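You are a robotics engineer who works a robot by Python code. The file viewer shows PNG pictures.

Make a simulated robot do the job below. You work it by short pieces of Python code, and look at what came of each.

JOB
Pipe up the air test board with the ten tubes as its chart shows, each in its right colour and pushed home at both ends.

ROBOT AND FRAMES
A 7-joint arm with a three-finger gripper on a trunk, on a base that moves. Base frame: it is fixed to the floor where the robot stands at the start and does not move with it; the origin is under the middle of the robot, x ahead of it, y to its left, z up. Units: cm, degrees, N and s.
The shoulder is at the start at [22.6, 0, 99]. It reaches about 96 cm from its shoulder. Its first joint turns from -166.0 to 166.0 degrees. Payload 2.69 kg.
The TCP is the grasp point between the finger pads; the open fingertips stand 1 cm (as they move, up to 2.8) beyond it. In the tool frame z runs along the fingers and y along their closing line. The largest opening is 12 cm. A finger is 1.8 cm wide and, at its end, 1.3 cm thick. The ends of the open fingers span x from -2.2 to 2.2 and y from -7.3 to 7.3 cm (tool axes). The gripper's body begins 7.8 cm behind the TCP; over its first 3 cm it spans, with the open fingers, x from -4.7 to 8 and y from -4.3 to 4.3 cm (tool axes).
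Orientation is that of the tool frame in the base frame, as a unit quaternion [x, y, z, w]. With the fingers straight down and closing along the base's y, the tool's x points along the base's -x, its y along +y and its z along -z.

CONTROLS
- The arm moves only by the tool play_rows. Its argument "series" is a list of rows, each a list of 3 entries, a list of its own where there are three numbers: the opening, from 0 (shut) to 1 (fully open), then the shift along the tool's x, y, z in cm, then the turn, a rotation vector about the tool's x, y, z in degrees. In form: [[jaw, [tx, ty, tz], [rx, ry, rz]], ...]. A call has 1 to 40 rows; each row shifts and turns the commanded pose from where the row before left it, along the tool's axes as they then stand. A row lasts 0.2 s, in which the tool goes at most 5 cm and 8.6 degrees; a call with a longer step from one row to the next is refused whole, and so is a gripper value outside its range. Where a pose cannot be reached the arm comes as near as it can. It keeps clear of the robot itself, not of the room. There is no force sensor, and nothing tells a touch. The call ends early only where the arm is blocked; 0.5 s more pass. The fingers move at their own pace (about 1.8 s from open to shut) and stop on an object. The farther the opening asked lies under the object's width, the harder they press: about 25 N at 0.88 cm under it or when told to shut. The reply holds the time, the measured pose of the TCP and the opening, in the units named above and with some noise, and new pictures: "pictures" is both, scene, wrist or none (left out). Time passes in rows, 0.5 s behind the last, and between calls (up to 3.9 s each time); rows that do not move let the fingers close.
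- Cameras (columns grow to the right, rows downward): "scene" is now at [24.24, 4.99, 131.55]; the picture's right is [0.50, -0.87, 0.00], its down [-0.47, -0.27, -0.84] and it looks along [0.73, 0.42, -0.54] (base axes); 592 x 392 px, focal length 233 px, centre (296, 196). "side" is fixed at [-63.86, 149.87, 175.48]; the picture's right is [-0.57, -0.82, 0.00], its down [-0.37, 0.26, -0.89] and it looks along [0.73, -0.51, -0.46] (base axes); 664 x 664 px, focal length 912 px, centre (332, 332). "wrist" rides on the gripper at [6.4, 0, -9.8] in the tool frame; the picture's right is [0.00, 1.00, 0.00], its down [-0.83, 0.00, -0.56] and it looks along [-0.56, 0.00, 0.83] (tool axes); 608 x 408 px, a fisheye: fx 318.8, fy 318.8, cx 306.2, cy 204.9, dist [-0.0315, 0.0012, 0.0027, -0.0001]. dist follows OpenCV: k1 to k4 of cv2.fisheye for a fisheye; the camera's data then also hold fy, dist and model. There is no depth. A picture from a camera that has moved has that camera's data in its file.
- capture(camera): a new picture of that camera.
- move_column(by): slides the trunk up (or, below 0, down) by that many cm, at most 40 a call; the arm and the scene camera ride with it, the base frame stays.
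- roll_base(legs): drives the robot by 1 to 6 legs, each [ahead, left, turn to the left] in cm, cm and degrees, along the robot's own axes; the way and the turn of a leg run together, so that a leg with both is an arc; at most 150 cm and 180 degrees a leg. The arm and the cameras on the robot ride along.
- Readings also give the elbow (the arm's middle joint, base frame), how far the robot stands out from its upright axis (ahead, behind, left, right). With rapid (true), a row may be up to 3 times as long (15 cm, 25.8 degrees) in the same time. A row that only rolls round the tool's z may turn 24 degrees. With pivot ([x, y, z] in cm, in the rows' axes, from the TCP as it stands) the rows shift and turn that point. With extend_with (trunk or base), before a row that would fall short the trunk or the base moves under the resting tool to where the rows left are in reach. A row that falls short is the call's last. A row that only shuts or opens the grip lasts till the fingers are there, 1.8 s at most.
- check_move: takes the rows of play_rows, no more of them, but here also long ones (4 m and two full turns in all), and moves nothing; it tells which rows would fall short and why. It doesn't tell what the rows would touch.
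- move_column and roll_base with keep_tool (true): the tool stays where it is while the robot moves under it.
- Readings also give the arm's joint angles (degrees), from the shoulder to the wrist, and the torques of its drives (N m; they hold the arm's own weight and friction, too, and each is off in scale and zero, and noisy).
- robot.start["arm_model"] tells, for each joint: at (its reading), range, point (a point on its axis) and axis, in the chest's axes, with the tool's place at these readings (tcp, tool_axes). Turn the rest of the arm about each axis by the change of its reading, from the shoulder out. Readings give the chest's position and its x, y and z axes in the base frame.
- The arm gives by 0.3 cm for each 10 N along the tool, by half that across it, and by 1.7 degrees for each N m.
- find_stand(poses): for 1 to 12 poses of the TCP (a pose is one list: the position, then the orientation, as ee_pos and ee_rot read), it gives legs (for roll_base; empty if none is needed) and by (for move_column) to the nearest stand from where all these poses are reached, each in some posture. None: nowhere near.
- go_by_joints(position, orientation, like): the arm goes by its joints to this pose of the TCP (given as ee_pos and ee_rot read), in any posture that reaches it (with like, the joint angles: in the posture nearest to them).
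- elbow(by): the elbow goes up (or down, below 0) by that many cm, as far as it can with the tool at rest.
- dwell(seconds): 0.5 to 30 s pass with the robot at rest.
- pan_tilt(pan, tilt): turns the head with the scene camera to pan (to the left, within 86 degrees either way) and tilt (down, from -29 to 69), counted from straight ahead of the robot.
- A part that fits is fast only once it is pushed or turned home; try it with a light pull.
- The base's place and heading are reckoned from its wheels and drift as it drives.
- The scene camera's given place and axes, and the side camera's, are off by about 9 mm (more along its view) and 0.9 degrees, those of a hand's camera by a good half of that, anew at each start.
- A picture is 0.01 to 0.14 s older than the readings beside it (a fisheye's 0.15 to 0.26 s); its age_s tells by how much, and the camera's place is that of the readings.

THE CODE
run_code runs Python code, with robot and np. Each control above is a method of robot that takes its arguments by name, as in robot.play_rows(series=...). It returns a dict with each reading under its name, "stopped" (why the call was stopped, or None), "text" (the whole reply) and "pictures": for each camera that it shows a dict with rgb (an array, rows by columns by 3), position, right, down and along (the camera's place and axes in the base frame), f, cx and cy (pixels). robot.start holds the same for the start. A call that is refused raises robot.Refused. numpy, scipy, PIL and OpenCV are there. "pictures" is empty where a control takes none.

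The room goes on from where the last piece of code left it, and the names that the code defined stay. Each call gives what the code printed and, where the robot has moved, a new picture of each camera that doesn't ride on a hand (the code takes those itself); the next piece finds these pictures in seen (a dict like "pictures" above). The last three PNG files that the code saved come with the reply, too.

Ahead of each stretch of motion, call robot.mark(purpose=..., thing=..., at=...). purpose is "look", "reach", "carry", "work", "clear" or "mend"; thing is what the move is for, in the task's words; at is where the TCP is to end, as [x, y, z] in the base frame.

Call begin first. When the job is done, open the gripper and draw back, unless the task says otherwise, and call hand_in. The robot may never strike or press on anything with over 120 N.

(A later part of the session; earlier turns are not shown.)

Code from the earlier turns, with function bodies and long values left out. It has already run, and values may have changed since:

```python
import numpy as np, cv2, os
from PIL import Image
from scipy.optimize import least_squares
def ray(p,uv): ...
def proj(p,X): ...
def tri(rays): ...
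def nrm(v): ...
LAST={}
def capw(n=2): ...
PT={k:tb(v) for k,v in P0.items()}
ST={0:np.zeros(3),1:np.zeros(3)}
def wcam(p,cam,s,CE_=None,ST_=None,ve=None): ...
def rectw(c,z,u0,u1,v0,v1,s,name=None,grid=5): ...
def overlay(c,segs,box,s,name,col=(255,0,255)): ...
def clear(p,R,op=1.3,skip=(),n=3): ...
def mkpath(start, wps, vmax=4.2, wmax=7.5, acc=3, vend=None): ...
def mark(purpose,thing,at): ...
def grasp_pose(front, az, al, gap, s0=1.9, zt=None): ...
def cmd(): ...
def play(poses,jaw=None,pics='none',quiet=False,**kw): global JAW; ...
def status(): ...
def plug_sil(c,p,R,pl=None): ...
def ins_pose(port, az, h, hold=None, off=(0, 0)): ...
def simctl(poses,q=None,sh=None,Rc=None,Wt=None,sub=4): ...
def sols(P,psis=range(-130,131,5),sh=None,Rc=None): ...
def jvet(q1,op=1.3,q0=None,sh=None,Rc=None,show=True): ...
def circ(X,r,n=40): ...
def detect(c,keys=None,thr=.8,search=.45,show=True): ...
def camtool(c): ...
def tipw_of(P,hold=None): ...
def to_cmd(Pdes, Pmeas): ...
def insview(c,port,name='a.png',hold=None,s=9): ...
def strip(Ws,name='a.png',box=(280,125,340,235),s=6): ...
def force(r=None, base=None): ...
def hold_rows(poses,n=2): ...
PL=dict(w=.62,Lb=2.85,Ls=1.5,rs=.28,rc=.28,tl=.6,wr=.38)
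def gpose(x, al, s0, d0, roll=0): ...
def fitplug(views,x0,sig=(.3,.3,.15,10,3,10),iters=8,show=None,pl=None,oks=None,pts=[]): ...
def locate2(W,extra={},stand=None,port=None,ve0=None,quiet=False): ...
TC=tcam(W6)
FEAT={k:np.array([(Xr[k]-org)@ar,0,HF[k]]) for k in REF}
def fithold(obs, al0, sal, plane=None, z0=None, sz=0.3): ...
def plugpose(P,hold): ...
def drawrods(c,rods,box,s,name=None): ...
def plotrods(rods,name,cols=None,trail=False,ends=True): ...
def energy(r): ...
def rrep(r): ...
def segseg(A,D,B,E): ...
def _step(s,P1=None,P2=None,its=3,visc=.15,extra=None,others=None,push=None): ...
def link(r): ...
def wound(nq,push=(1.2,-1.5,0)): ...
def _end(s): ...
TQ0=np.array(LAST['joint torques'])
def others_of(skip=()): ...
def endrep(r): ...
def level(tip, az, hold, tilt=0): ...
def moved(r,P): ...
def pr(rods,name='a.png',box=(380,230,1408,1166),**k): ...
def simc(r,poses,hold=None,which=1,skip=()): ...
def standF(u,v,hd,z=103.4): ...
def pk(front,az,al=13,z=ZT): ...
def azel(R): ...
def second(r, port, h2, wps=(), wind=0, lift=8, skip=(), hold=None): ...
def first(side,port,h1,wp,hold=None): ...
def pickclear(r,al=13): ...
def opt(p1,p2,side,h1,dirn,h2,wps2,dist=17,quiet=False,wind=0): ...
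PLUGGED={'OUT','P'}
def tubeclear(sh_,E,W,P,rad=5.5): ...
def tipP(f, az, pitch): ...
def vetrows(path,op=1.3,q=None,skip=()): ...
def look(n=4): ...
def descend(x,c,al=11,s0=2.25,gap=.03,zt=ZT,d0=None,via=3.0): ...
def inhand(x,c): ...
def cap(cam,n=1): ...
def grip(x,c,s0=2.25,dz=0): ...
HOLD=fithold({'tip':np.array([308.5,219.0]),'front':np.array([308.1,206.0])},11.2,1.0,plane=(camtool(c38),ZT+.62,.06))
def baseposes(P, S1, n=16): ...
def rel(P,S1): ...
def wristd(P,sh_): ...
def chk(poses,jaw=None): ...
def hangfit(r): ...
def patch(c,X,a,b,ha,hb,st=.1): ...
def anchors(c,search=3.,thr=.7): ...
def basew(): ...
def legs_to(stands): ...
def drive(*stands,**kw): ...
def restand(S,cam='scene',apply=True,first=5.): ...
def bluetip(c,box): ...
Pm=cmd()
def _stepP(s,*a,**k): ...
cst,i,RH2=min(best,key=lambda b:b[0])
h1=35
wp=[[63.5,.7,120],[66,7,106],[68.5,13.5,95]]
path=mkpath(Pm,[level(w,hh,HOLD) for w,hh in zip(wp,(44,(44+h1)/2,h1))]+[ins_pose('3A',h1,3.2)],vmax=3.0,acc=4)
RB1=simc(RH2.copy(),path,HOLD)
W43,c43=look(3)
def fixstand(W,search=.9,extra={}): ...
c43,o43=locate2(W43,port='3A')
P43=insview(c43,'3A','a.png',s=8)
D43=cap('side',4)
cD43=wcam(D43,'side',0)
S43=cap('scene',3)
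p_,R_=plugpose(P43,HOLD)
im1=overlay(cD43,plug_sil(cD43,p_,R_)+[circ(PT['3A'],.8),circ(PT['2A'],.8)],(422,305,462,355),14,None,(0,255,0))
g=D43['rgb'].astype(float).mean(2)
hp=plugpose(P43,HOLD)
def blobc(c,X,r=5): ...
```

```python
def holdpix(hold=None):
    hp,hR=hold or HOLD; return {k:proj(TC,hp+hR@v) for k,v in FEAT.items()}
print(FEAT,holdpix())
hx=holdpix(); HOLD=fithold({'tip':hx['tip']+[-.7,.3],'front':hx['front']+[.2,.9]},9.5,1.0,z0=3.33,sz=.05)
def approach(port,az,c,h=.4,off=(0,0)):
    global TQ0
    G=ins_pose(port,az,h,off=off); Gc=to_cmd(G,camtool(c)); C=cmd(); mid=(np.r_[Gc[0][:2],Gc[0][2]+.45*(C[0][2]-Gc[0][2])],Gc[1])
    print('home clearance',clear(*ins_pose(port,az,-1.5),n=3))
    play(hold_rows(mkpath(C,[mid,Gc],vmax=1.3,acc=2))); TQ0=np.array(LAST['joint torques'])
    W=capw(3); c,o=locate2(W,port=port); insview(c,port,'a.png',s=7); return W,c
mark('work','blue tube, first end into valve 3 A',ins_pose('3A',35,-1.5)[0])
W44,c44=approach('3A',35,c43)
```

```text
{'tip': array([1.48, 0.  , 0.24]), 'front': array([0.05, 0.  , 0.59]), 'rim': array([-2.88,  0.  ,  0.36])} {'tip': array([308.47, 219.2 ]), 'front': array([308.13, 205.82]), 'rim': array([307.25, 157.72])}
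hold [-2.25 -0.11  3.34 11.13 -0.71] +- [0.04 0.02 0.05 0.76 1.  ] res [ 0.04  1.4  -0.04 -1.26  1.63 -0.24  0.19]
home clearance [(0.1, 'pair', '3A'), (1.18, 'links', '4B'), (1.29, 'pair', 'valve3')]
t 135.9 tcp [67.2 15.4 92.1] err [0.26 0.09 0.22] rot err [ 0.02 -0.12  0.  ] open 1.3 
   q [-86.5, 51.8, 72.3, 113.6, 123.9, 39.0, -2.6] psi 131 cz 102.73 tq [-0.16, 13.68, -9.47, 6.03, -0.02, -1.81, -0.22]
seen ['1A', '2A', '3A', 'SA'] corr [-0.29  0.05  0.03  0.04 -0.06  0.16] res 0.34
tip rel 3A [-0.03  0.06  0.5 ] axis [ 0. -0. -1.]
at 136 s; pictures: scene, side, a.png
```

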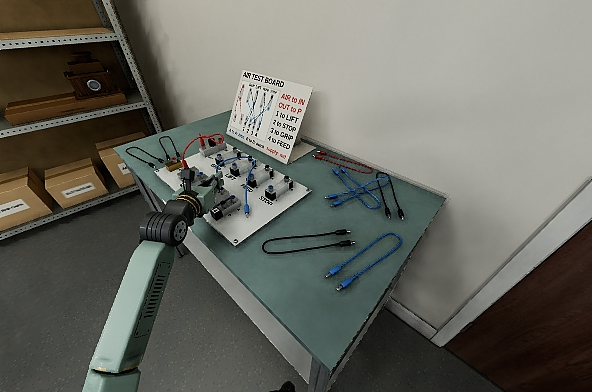

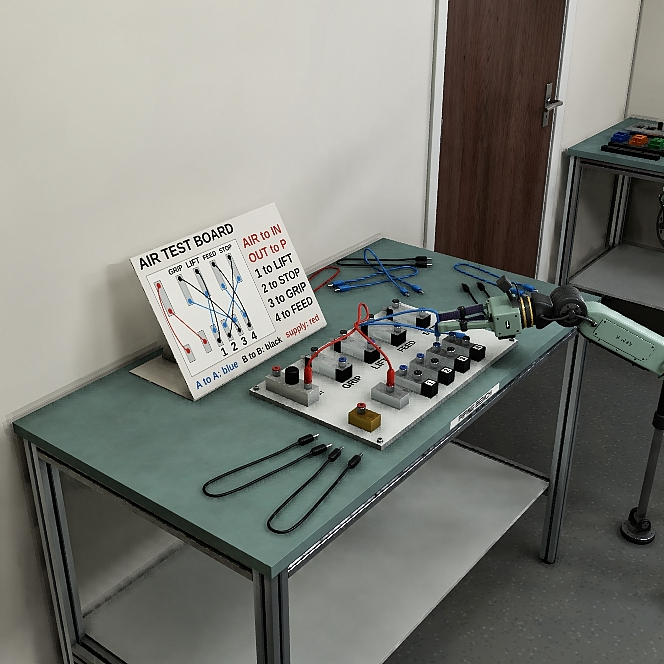

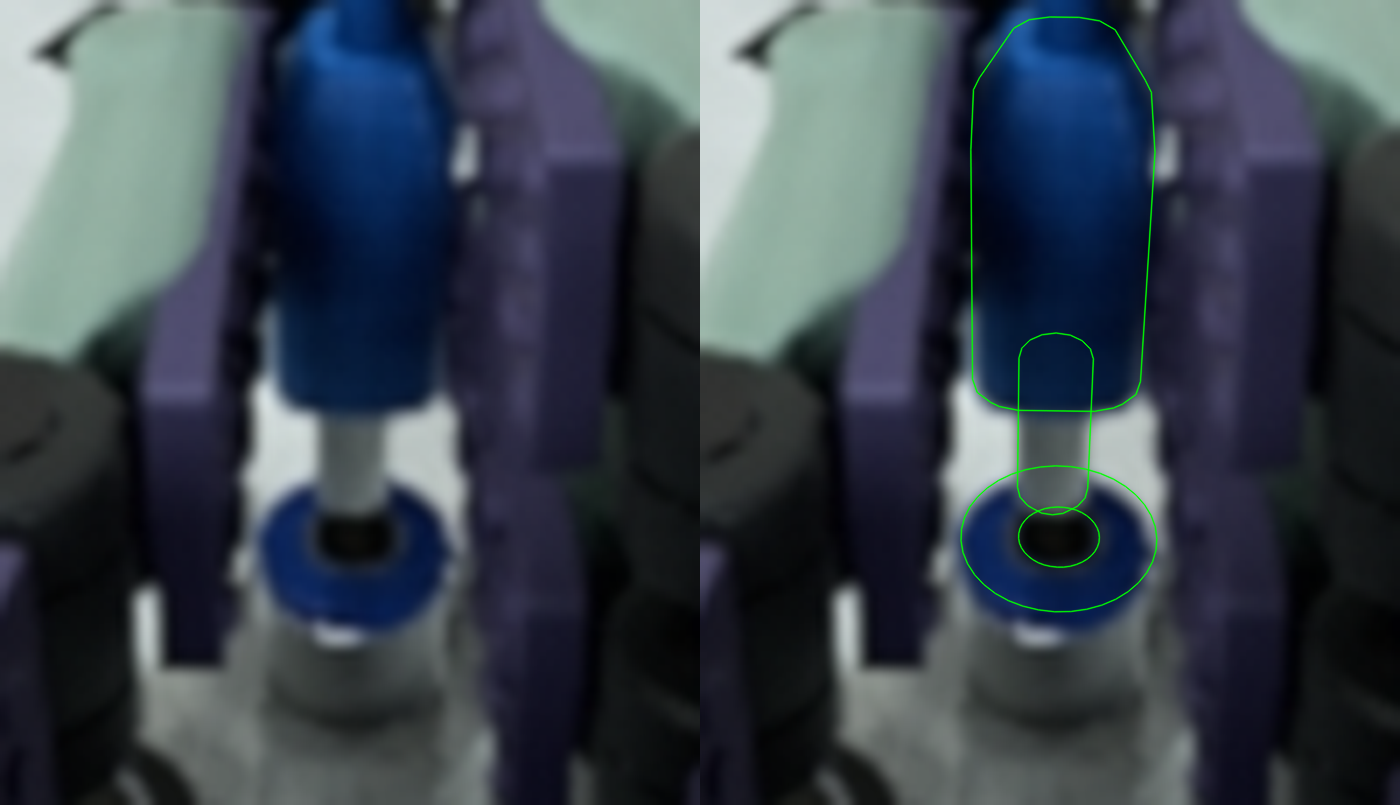

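```python
def insert(port,c,lat=0.,fw=0.,over=.62):
    P=camtool(c); t=tipw_of(P)[0]-PT[port]; C=cmd(); f=nrm(C[1][:,2]*[1,1,0]); y=C[1][:,1]
    corr=-t*[1,1,0]*(np.linalg.norm(t[:2])>.04)+y*lat+f*fw; h=t[2]; B=C[0]+corr
    ds=np.linspace(0,h+.7,4)[1:]; play([(B-[0,0,d],C[1]) for d in ds]+[(B-[0,0,ds[-1]],C[1])],quiet=True); F=force(base=TQ0); print('entered: F',F)
    Wa=capw(1)
    if F[2]>9.5: strip([Wa],'a.png'); return Wa
    ds=np.linspace(h+.7,h+1.5+over,5)[1:]; play(hold_rows([(B-[0,0,d],C[1]) for d in ds])); print('pushed: F',force(base=TQ0))
    W=capw(3); c2,o=locate2(W,quiet=True); print('tip rel',tipw_of(camtool(c2))[0]-PT[port]); strip([Wa,W],'a.png',box=(280,140,340,250),s=6); return W
W45=insert('3A',c44)
```

```text
entered: F [2.   0.12 4.77]
t 138.2 tcp [67.11 15.19 89.96] err [ 0.14 -0.07  0.7 ] rot err [-0.25  1.07  0.25] open 1.3 
   q [-88.2, 49.6, 75.2, 112.9, 124.3, 35.5, 0.0] psi 131 cz 102.9 tq [-0.48, 9.3, -2.82, 2.71, -0.07, 1.91, -0.28]
pushed: F [ 4.09  0.82 13.15]
tip rel [ 0.05  0.03 -1.48]
at 138 s; pictures: scene, side, a.png
```

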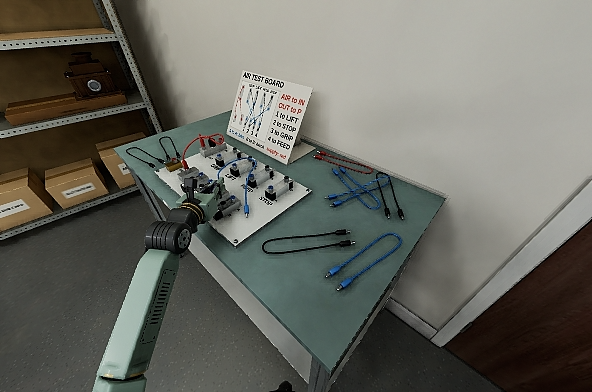

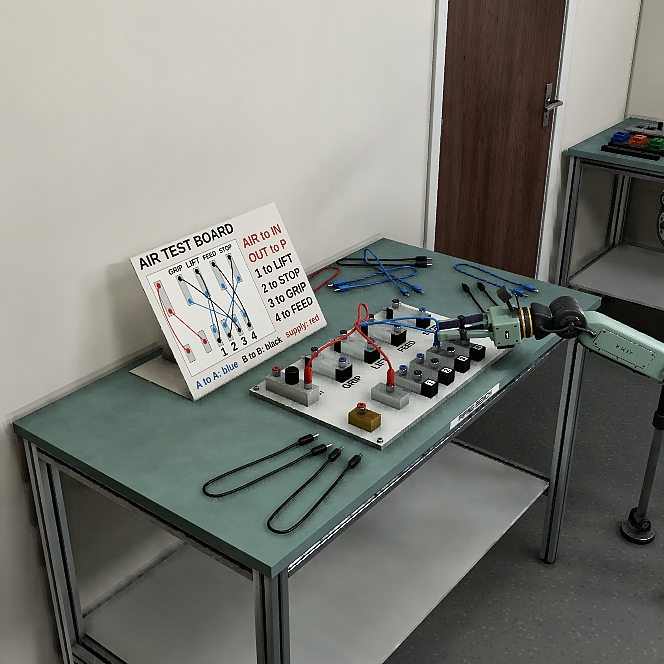

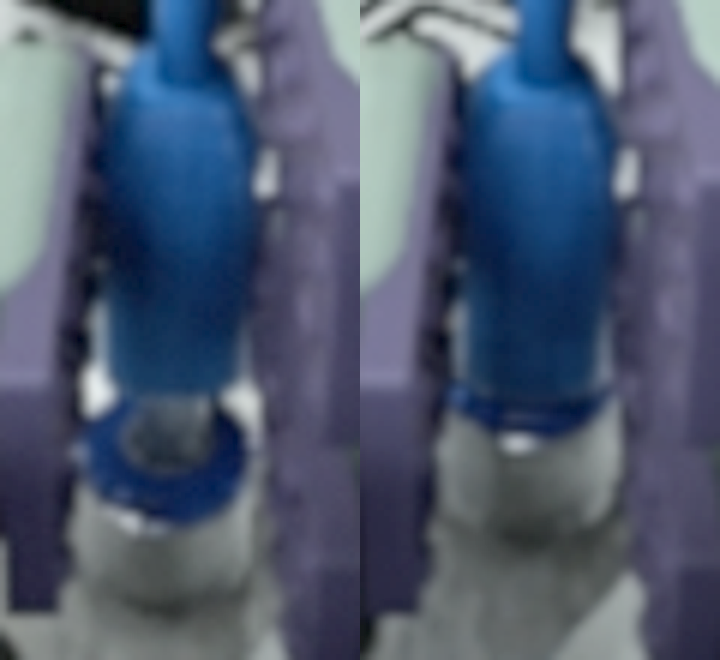

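```python
def firm(d):
    C=cmd(); play(hold_rows([(C[0]-[0,0,d],C[1])],1),quiet=True); print('firm: F',force(base=TQ0)); return capw(2)
def pull(N=7.):
    global NEUT
    C=cmd(); F=force(base=TQ0)[2]; k=.034; NEUT=(C[0]+[0,0,F*k],C[1]); d=(F+N)*k
    play(hold_rows([(C[0]+[0,0,d*t],C[1]) for t in(.6,1)],1),quiet=True); print('pull: up %.2f F'%d,force(base=TQ0)); return capw(2)
W46=firm(.22); W47=pull(); strip([W45,W46,W47],'a.png',box=(285,185,335,235),s=9)
```

```text
firm: F [ 3.48  0.61 17.73]
pull: up 0.84 F [ 2.48 -0.    2.55]
at 140 s; pictures: scene, side, a.png
```

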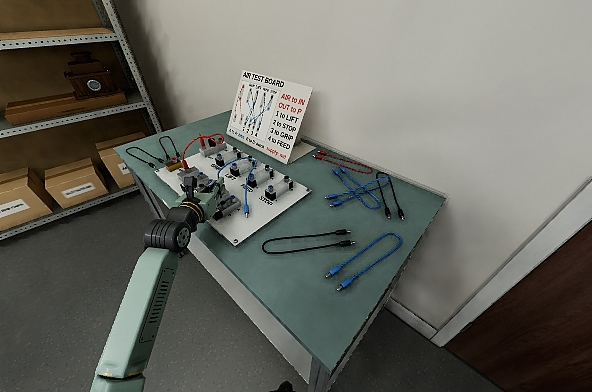

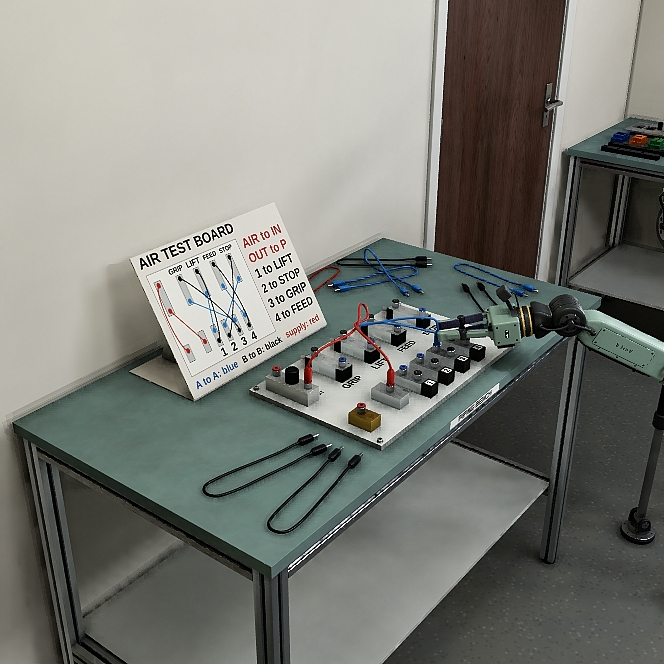

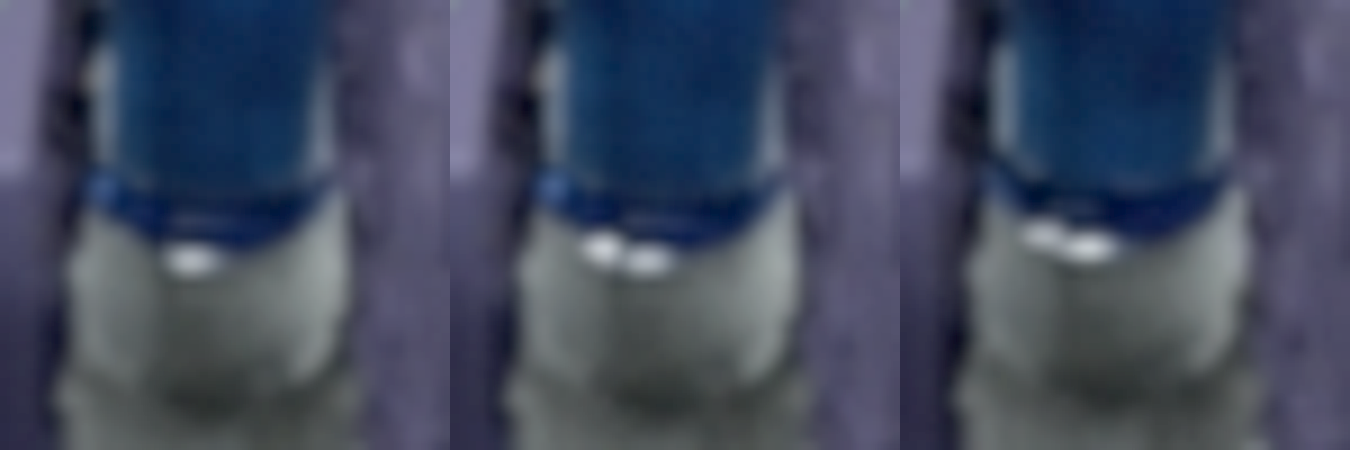

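```python
status(); C=cmd(); play(hold_rows([(C[0]+[0,0,.42],C[1])],2)); print(force(base=TQ0)); W48=capw(2); strip([W46,W47,W48],'a.png',box=(285,185,335,235),s=9)
```

```text
t 139.6 tcp [67.11 15.2  89.96] err [ 0.14 -0.06  0.08] rot err [-0.23  0.13 -0.01] open 1.3 
   q [-87.9, 50.1, 74.7, 113.0, 124.3, 36.8, -0.7] psi 131 cz 102.84 tq [-0.64, 12.83, -8.22, 5.61, -0.03, -0.97, -0.26]
t 140.3 tcp [67.13 15.2  89.97] err [ 0.16 -0.05 -0.33] rot err [-0.08 -0.78 -0.02] open 1.3 
   q [-87.5, 50.7, 74.3, 113.0, 124.1, 37.9, -1.3] psi 131 cz 102.83 tq [-0.56, 14.39, -12.81, 8.98, 0.18, -3.7, -0.22]
[ 0.48 -0.23 -7.23]
at 140 s; pictures: scene, side, a.png
```

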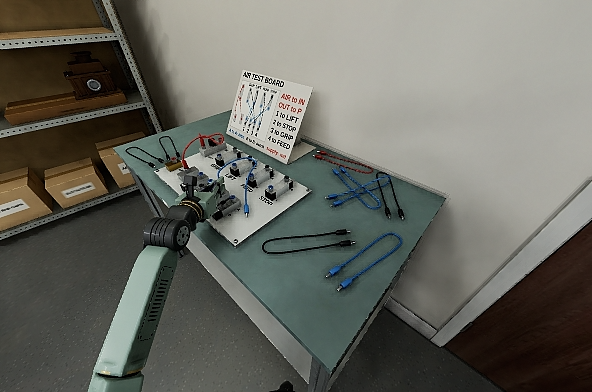

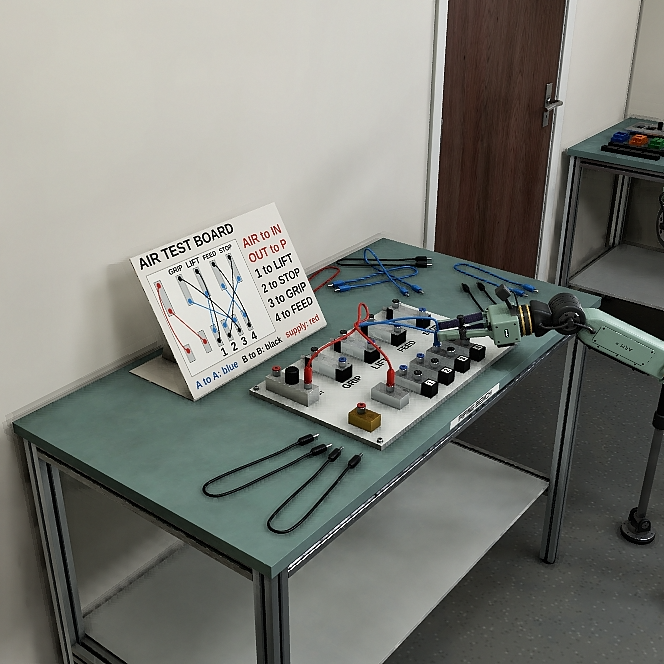

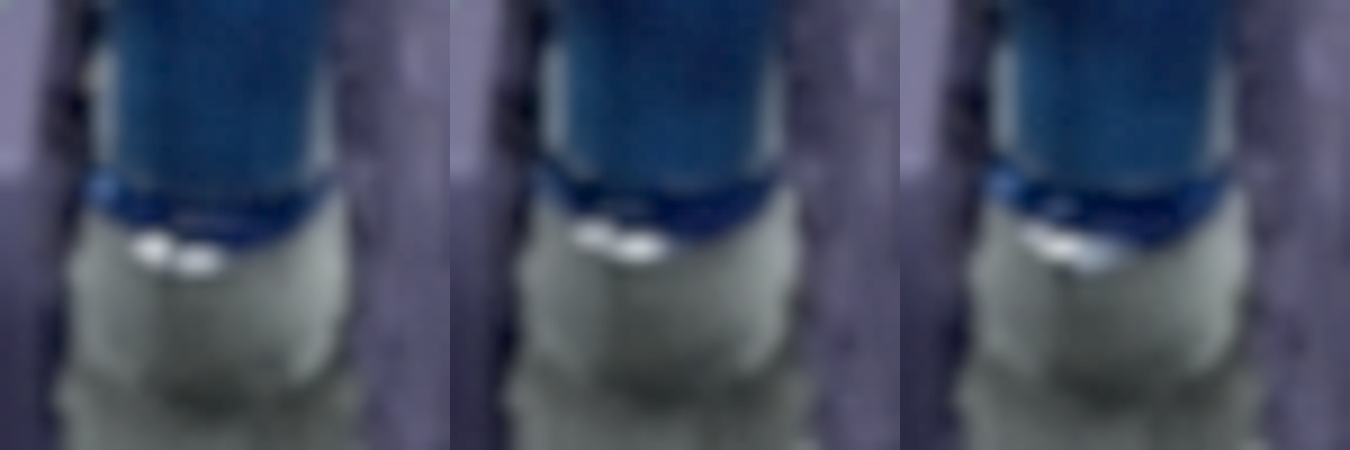

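```python
PLUGGED.add('3A')
def views2(): 
    return wcam(cap('scene',3),'scene',max(ST)),wcam(cap('side',3),'side',0)
cS,cD=views2()
Image.fromarray(np.hstack([rectw(c,83.44,64,80,-4,12,34,None,2) for c in (cS,cD)])).save('a.png')
RB1.follow([plugpose(ins_pose('3A',35,-1.5),HOLD)],others=others_of()); print(endrep(RB1))
Image.fromarray(np.hstack([drawrods(cS,[RB1],np.array([190,130,290,230]),6),drawrods(cD,[RB1],np.array([350,280,500,380]),6)])).save('b.png')
```

```text
free end front [71.8  4.6 83.5] az -132 el 5
at 140 s; pictures: a.png, b.png
```

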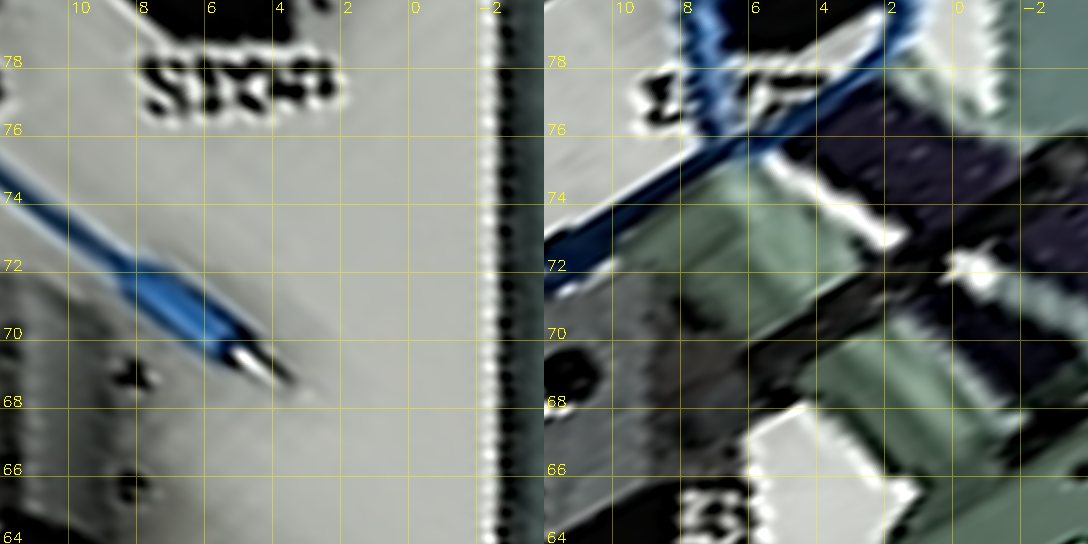

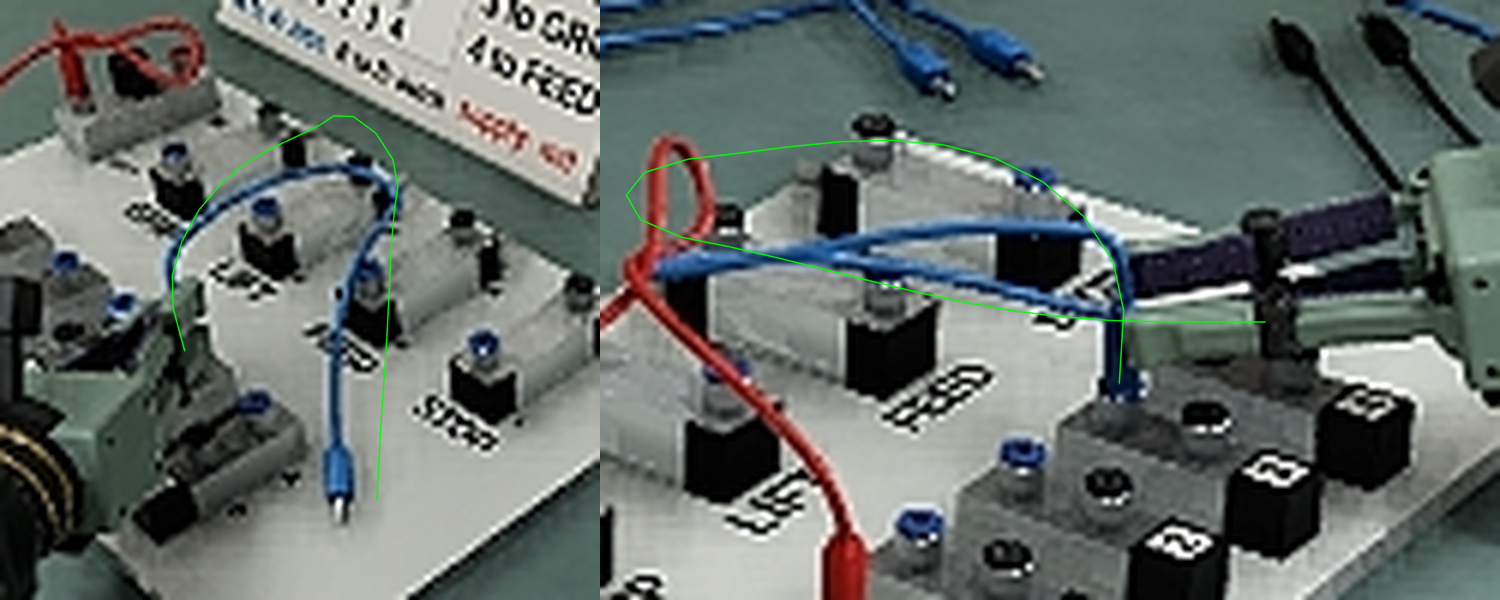

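```python
ZB=82.82
def back(N,d=3.5,up=1.5): return (N[0]-nrm(N[1][:,2]*[1,1,0])*d+[0,0,up],N[1])
G=grasp_pose([69.9,5.3,0],-143,11,.03,2.25,ZB); pre=(G[0]-G[1][:,2]*7.5,G[1]); print(clear(*G,op=2.3,n=4))
C=cmd(); N=(C[0]-[0,0,.45],C[1])
path=mkpath(N,[back(N),tipP([66.5,11,95],36,45),pre],wmax=7.5); o=vetrows(path,2.4); print(np.round([x[0] for x in o[::3]]),[x[4] for x in o[::2]]); print(chk(path,.2))
o2=vetrows(mkpath(pre,[G]),2.3,o[-1][0])
```

```text
[(0.03, 'pair', 'board'), (0.18, 'single', 'valve4'), (1.03, 'pair', 'table'), (1.56, 'links', '4A')]
  end q [-39.  98.  79.  60.  85. 114. -14.] psi 95 min margin 1.2 max step 9 arm (9.9, 'table') err 0.02
  rows 16 hand ((0.55, 'pair', '3Aplug'), 0) psi [131, 130, 121, 114, 108, 102, 98, 95]
[[-89.  50.  75. 114. 124.  38.  -1.]
 [-89.  60.  70. 122. 120.  55. -12.]
 [-80.  78.  65. 115. 106.  75. -20.]
 [-68.  91.  67. 100.  94.  91. -22.]
 [-50.  97.  74.  77.  87. 106. -19.]
 [-39.  98.  79.  60.  85. 114. -14.]] [(9.9, 'table'), (14.2, 'table'), (20.0, 'table'), (21.6, 'table'), (21.8, 'table'), (21.7, 'table'), (21.1, 'table'), (20.4, 'table')]
every row is in reach
  end q [-43.  92.  82.  69.  88. 109. -17.] psi 95 min margin 1.6 max step 3 arm (14.9, '3Aplug') err 0.01
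  rows 5 hand ((0.03, 'pair', 'board'), 4) psi [95, 95, 95, 95, 95]
at 140 s; pictures: scene, side
```

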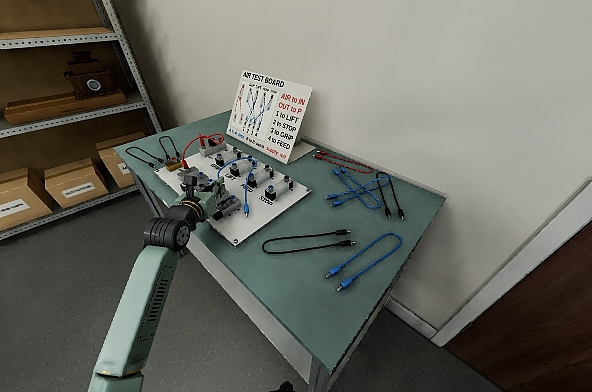

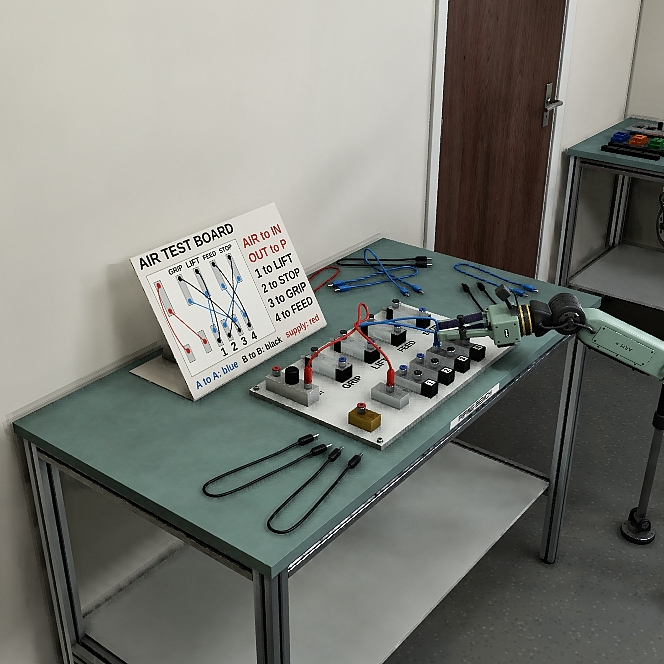

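```python
B=back(N,4.5,4); pb=mkpath(N,[back(N,2.5,1.0),B]); ob=vetrows(pb,2.4); qb=ob[-1][0]
for psi in (50,55,60,65):
    for q,_,E,W in sols(pre,[psi]):
        if q[5]>0:
            jvet(q,2.4,qb); qg=simctl([G],q)[-1][0]
            pc=mkpath(G,[level([72,4,92],45,HOLD,65),level([78,12,96],75,HOLD,20),level([80,27,93],85,HOLD,0),ins_pose('GA',85,3.2)]); vetrows(pc,1.3,qg)
```

```text
end q [-94.  52.  73. 120. 120.  42.  -2.] psi 131 min margin 26.6 max step 3 arm (9.6, 'table') err 0.00
  rows 5 hand ((0.46, 'single', '3Aplug'), 0) psi [131, 131, 131, 131, 131]
to q [-35. 120. 120.  60.  48.  93.  -5.] hand ((-12.32, 'single', 'table'), 11) arm (5.6, 'valve4')
  tip path [66 15 93] [71 12 84] [73  9 76] [72  7 72] [71  7 70] [69  7 72] [69  8 77] [71  8 85] [73  8 91]
  end q [ -36.  105.  119.   68.  152.   60. -107.] psi 58 min margin 0.0 max step 10 arm (9.0, 'SA') err 0.01
  rows 20 hand ((0.74, 'pair', 'board'), 0) psi [49, 50, 59, 61, 61, 59, 57, 56, 57, 57]
to q [-36. 118. 115.  60.  52.  95.  -7.] hand ((-11.24, 'single', 'table'), 11) arm (6.3, 'valve4')
  tip path [66 15 93] [71 12 84] [73 10 77] [72  8 73] [71  8 71] [70  8 73] [70  9 78] [71  8 85] [73  8 91]
  end q [ -36.  105.  119.   68.  152.   60. -107.] psi 58 min margin 0.0 max step 10 arm (9.0, 'SA') err 0.01
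  rows 20 hand ((0.74, 'pair', 'board'), 0) psi [54, 54, 59, 61, 61, 59, 57, 56, 57, 57]
to q [-37. 115. 110.  60.  56.  97.  -8.] hand ((-10.23, 'single', 'table'), 11) arm (6.9, 'valve4')
  tip path [66 15 93] [70 13 85] [72 11 78] [72  9 73] [71  9 72] [70  9 74] [70  9 79] [71  9 85] [73  8 91]
  end q [ -36.  105.  119.   68.  152.   60. -107.] psi 58 min margin 0.0 max step 10 arm (9.0, 'SA') err 0.01
  rows 20 hand ((0.74, 'pair', 'board'), 0) psi [60, 59, 59, 61, 61, 59, 57, 56, 57, 57]
to q [-38. 113. 106.  60.  61. 100.  -9.] hand ((-9.29, 'single', 'table'), 11) arm (7.5, 'valve4')
  tip path [66 15 93] [70 13 85] [72 12 78] [72 10 74] [71 10 73] [70 10 75] [70  9 79] [72  9 86] [73  8 91]
  end q [ -36.  105.  119.   68.  152.   60. -108.] psi 58 min margin 0.0 max step 10 arm (9.0, 'SA') err 0.01
  rows 20 hand ((0.74, 'pair', 'board'), 0) psi [65, 65, 63, 61, 61, 59, 57, 56, 57, 57]
at 140 s; pictures: none, as the robot has not moved
```

```python
pre=(G[0]-G[1][:,2]*6.5,G[1])
path=mkpath(N,[back(N),tipP([66.5,11,95],36,45),pre],wmax=7.5); o=vetrows(path,2.4)
qg=simctl([G],o[-1][0])[-1][0]
pc=mkpath(G,[level([72,4,92],45,HOLD,65),level([78,12,96],75,HOLD,20),level([80,27,93],85,HOLD,0),ins_pose('GA',85,3.2)]); oc=vetrows(pc,1.3,qg); print(np.round([x[0] for x in oc[::3]]))
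print(chk(path[1::2]+[pre,G]+pc,.2))
```

```text
end q [-39.  97.  80.  62.  86. 113. -15.] psi 95 min margin 1.9 max step 9 arm (9.9, 'table') err 0.02
  rows 16 hand ((0.55, 'pair', '3Aplug'), 0) psi [131, 130, 121, 114, 108, 102, 98, 95]
  end q [-40.  94. 101.  68. 164.  64. -95.] psi 78 min margin 0.0 max step 9 arm (8.1, '4A') err 0.02
  rows 20 hand ((0.74, 'pair', 'board'), 0) psi [96, 98, 99, 98, 95, 91, 87, 84, 80, 79]
[[-44.  92.  81.  71.  88. 108. -19.]
 [-51.  95.  74.  85.  89. 101. -30.]
 [-57.  96.  71.  99. 100.  91. -47.]
 [-57.  98.  74. 107. 118.  87. -67.]
 [-54.  99.  83. 108. 141.  88. -85.]
 [-46.  95.  95.  90. 164.  81. -94.]
 [-40.  94. 101.  70. 164.  66. -96.]]
every row is in reach
at 140 s; pictures: scene, side
```

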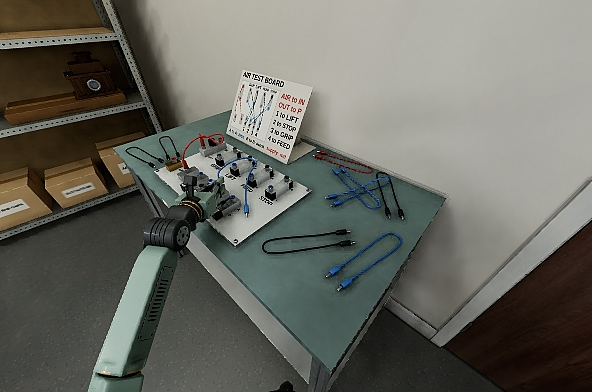

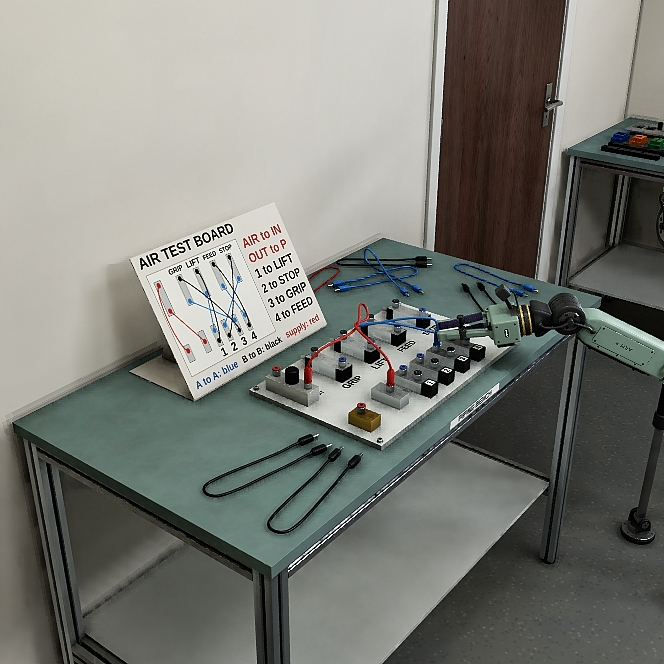

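```python
def release(N,what,jaw=.2):
    mark('clear',what,back(N)[0]); play([N,N],[0,jaw],quiet=True)
release(N,'blue tube, first end in valve 3 A',.19)
mark('reach','blue tube, second end',G[0]); play(hold_rows(path),.19)
W49,c49=look(3); x49=fitplug([c49],[69.9,5.3,ZB+.65,-143,5,0],sig=(.5,.5,.05,10,4,5),show='a.png'); Image.fromarray(W49['rgb']).save('b.png')
```

```text
t 145.0 tcp [73.27  7.75 92.64] err [ 0.03  0.04 -0.1 ] rot err [0.28 0.13 0.46] open 2.26 
   q [-39.9, 103.1, 89.7, 62.0, 76.2, 107.0, -13.4] psi 83 cz 102.96 tq [-1.06, 21.75, -8.76, -0.12, -0.06, 0.18, -0.17]
plug [  69.75    5.41   83.47 -148.58    5.53   -1.34] +- [0.09 0.08 0.05 1.68 3.79 3.72]
at 145 s; pictures: scene, side, a.png, b.png
```

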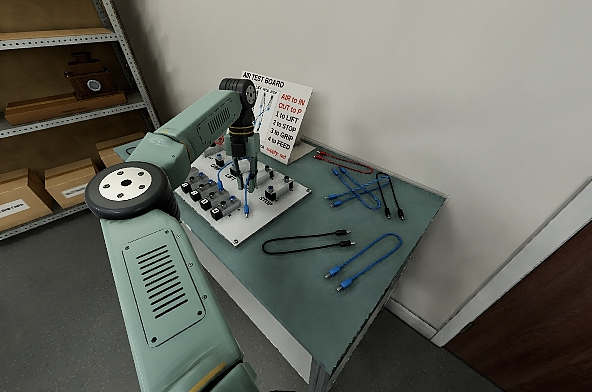

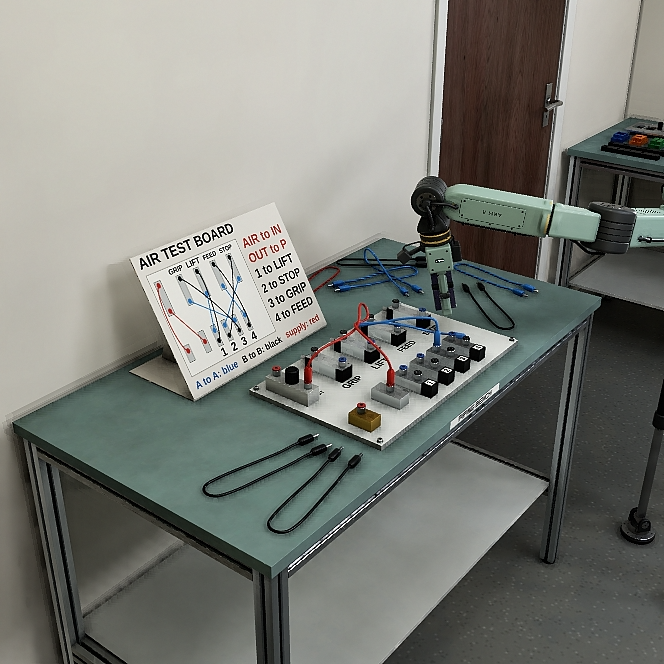

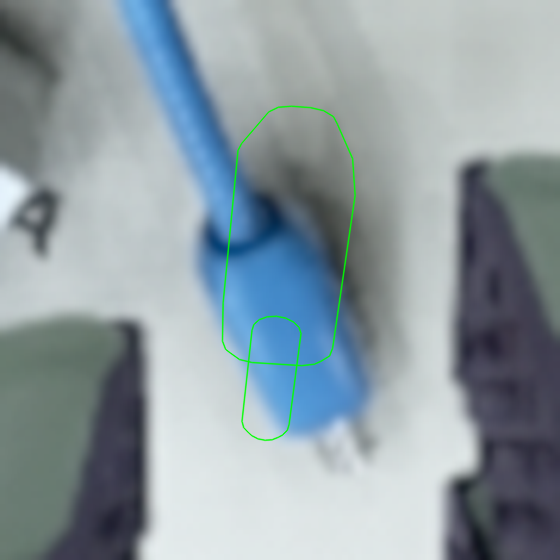

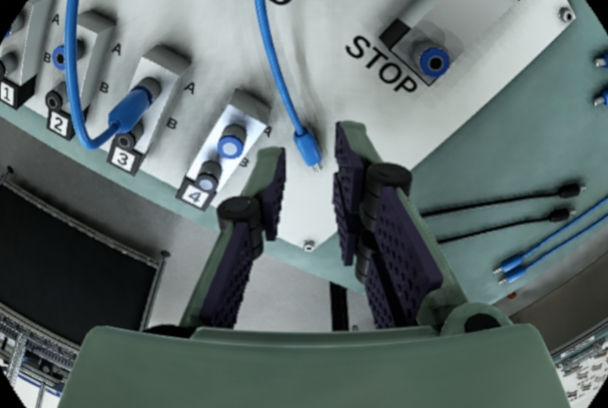

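```python
cS,cD=views2(); c49,o49=locate2(W49)
def tiles(X,cams,half=3.5,px=600,name='a.png',gam=.8):
    global TILE; ims=[]; TILE=[]
    for i,c in enumerate(cams):
        q=proj(c,np.array(X,float)); h=int(np.ceil(half*c['f']/np.linalg.norm(X-c['position']))); x0,y0=int(round(q[0]))-h,int(round(q[1]))-h
        im=Image.fromarray((255*(c['rgb']/255.)**gam).astype(np.uint8)).crop((x0,y0,x0+2*h,y0+2*h)).resize((px,px),Image.BICUBIC); ims.append(np.array(im)); TILE.append((c,x0,y0,px/(2*h),i*px,px))
    Image.fromarray(np.hstack(ims)).save(name)
def tp(x,y):
    for c,x0,y0,s,off,px in TILE:
        if off<=x<off+px: return c,np.array([x0+(x-off+.5)/s-.5,y0+(y+.5)/s-.5])
def tri2(*pts):
    L=[tp(*p) for p in pts]; w=[c['f']/np.linalg.norm(c['position']-[75,10,85]) for c,_ in L]; X=tri([ray(*l) for l in L])[0]
    r=least_squares(lambda X:np.concatenate([proj(c,X)-uv for c,uv in L]),X); return r.x,np.round(r.fun,1)
tiles(np.array([70,5.8,84.]),[c49,cS,cD])
```

```text
seen ['2A', '4A', 'SA'] corr [-0.15 -0.25  0.07  0.04 -0.17  0.03] res 0.33
at 145 s; pictures: a.png
```

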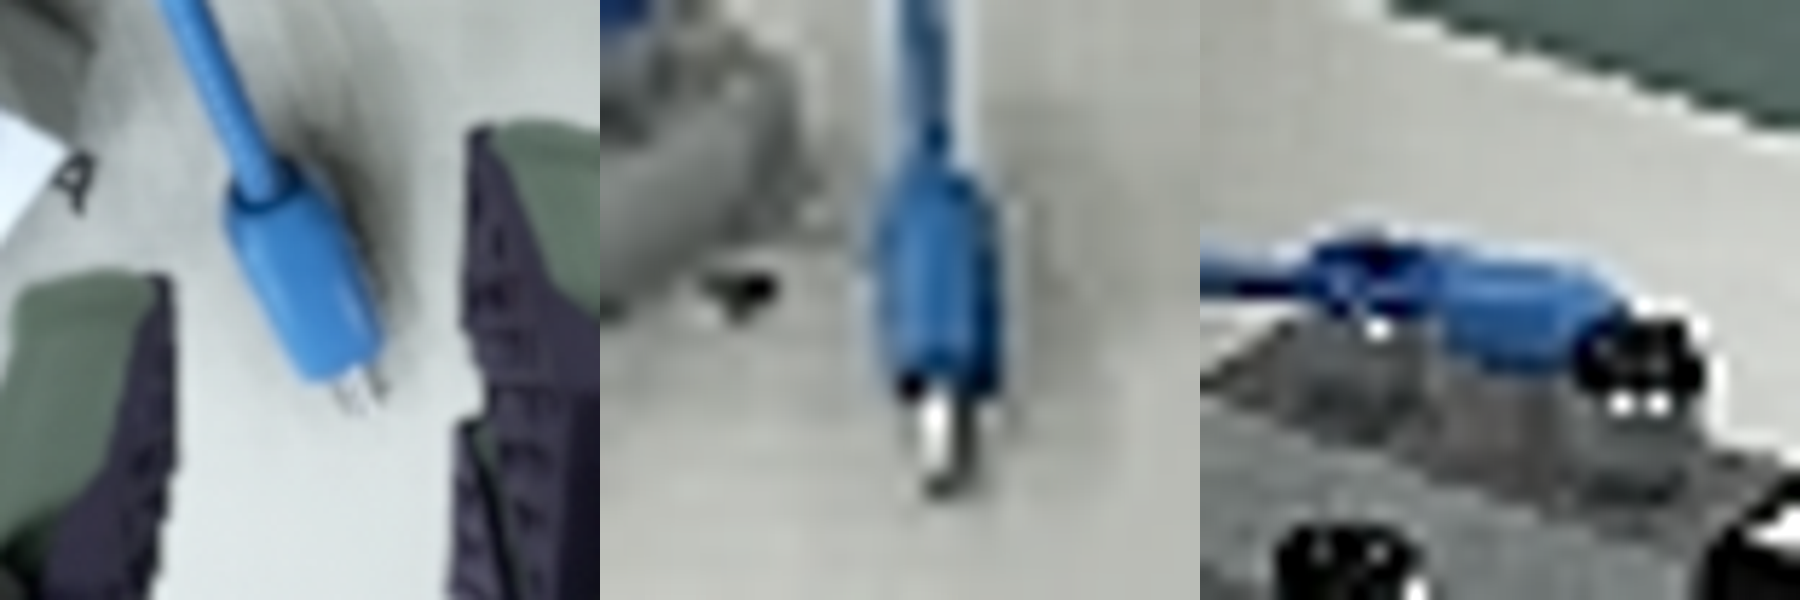

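```python
def plug_from(tip,entry):
    d=nrm(tip-entry); mid=(tip+entry)/2; print('length %.2f'%np.linalg.norm(tip-entry))
    return np.r_[mid+d*((PL['Lb']+PL['Ls'])/2-PL['Ls']),np.degrees(np.arctan2(d[1],d[0])),np.degrees(np.arcsin(-d[2])),0.]
e=tri2((262,195),(932,165)); t=tri2((368,402),(945,482)); print(e,t)
x0=plug_from(t[0],e[0]); print(x0)
x49=fitplug([c49,cS,cD],x0,sig=(.2,.2,.15,6,5,20),show='a.png')
```

```text
(array([71.27,  7.25, 84.67]), array([ 0.1, -0. , -0.6, -0. ])) (array([68.82,  3.83, 83.25]), array([-0.,  0.,  0.,  0.]))
length 4.44
[  69.67    5.02   83.74 -125.72   18.67    0.  ]
plug [  69.68    5.04   83.72 -126.12   18.04  -13.19] +- [0.07 0.08 0.11 1.65 3.41 3.93]
at 145 s; pictures: a.png
```

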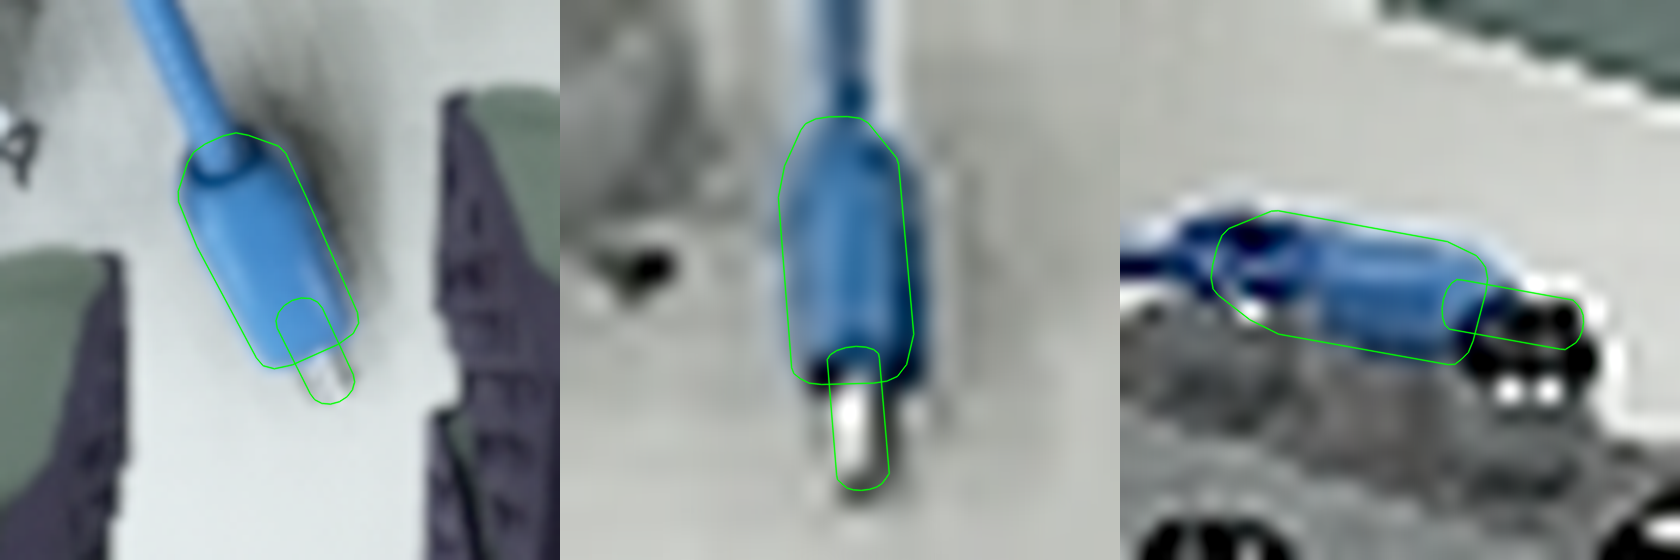

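```python
x49=fitplug([c49,cS,cD],np.r_[x49[:2],83.62,x49[3:]],sig=(.2,.2,.05,6,5,10))
G=gpose(x49,11,2.35,.45); print(clear(*G,op=2.26,n=4))
Gb=descend(x49,c49,al=11,s0=2.35,d0=.45,via=3.0)
W50=capw(3); c50,o50=locate2(W50); x50=fitplug([c49,c50],x49,sig=(.2,.2,.1,5,5,10),show='a.png'); inhand(x50,c50)
```

```text
plug [  69.65    5.     83.62 -125.61   17.85  -11.94] +- [0.07 0.07 0.05 1.72 3.28 5.22]
[(0.43, 'single', 'valve4'), (0.83, 'pair', 'board'), (0.97, 'single', '4A'), (1.83, 'pair', 'table')]
grasp [70.88  6.43 87.25] [(0.42, 'single', 'valve4'), (0.83, 'pair', 'board'), (0.96, 'single', '4A')]
t 147.5 tcp [71.07  6.39 87.27] err [ 0.19 -0.04  0.02] rot err [0.16 0.09 0.19] open 2.26 
   q [-57.2, 100.2, 88.8, 91.6, 84.6, 85.8, -42.4] psi 83 cz 102.96 tq [-1.26, 17.76, -11.58, -0.56, 0.16, -0.18, -0.17]
seen ['4A', 'SA'] corr [-0.11 -0.16  0.11  0.03 -0.06  0.02] res 0.07
plug [  69.68    4.93   83.63 -124.59   18.37   -3.9 ] +- [0.04 0.05 0.07 0.9  2.61 2.37]
in hand: front [-2.48 -0.12  3.21] lean 11.4 yaw 1.3 s0 2.42
at 148 s; pictures: scene, side, a.png
```

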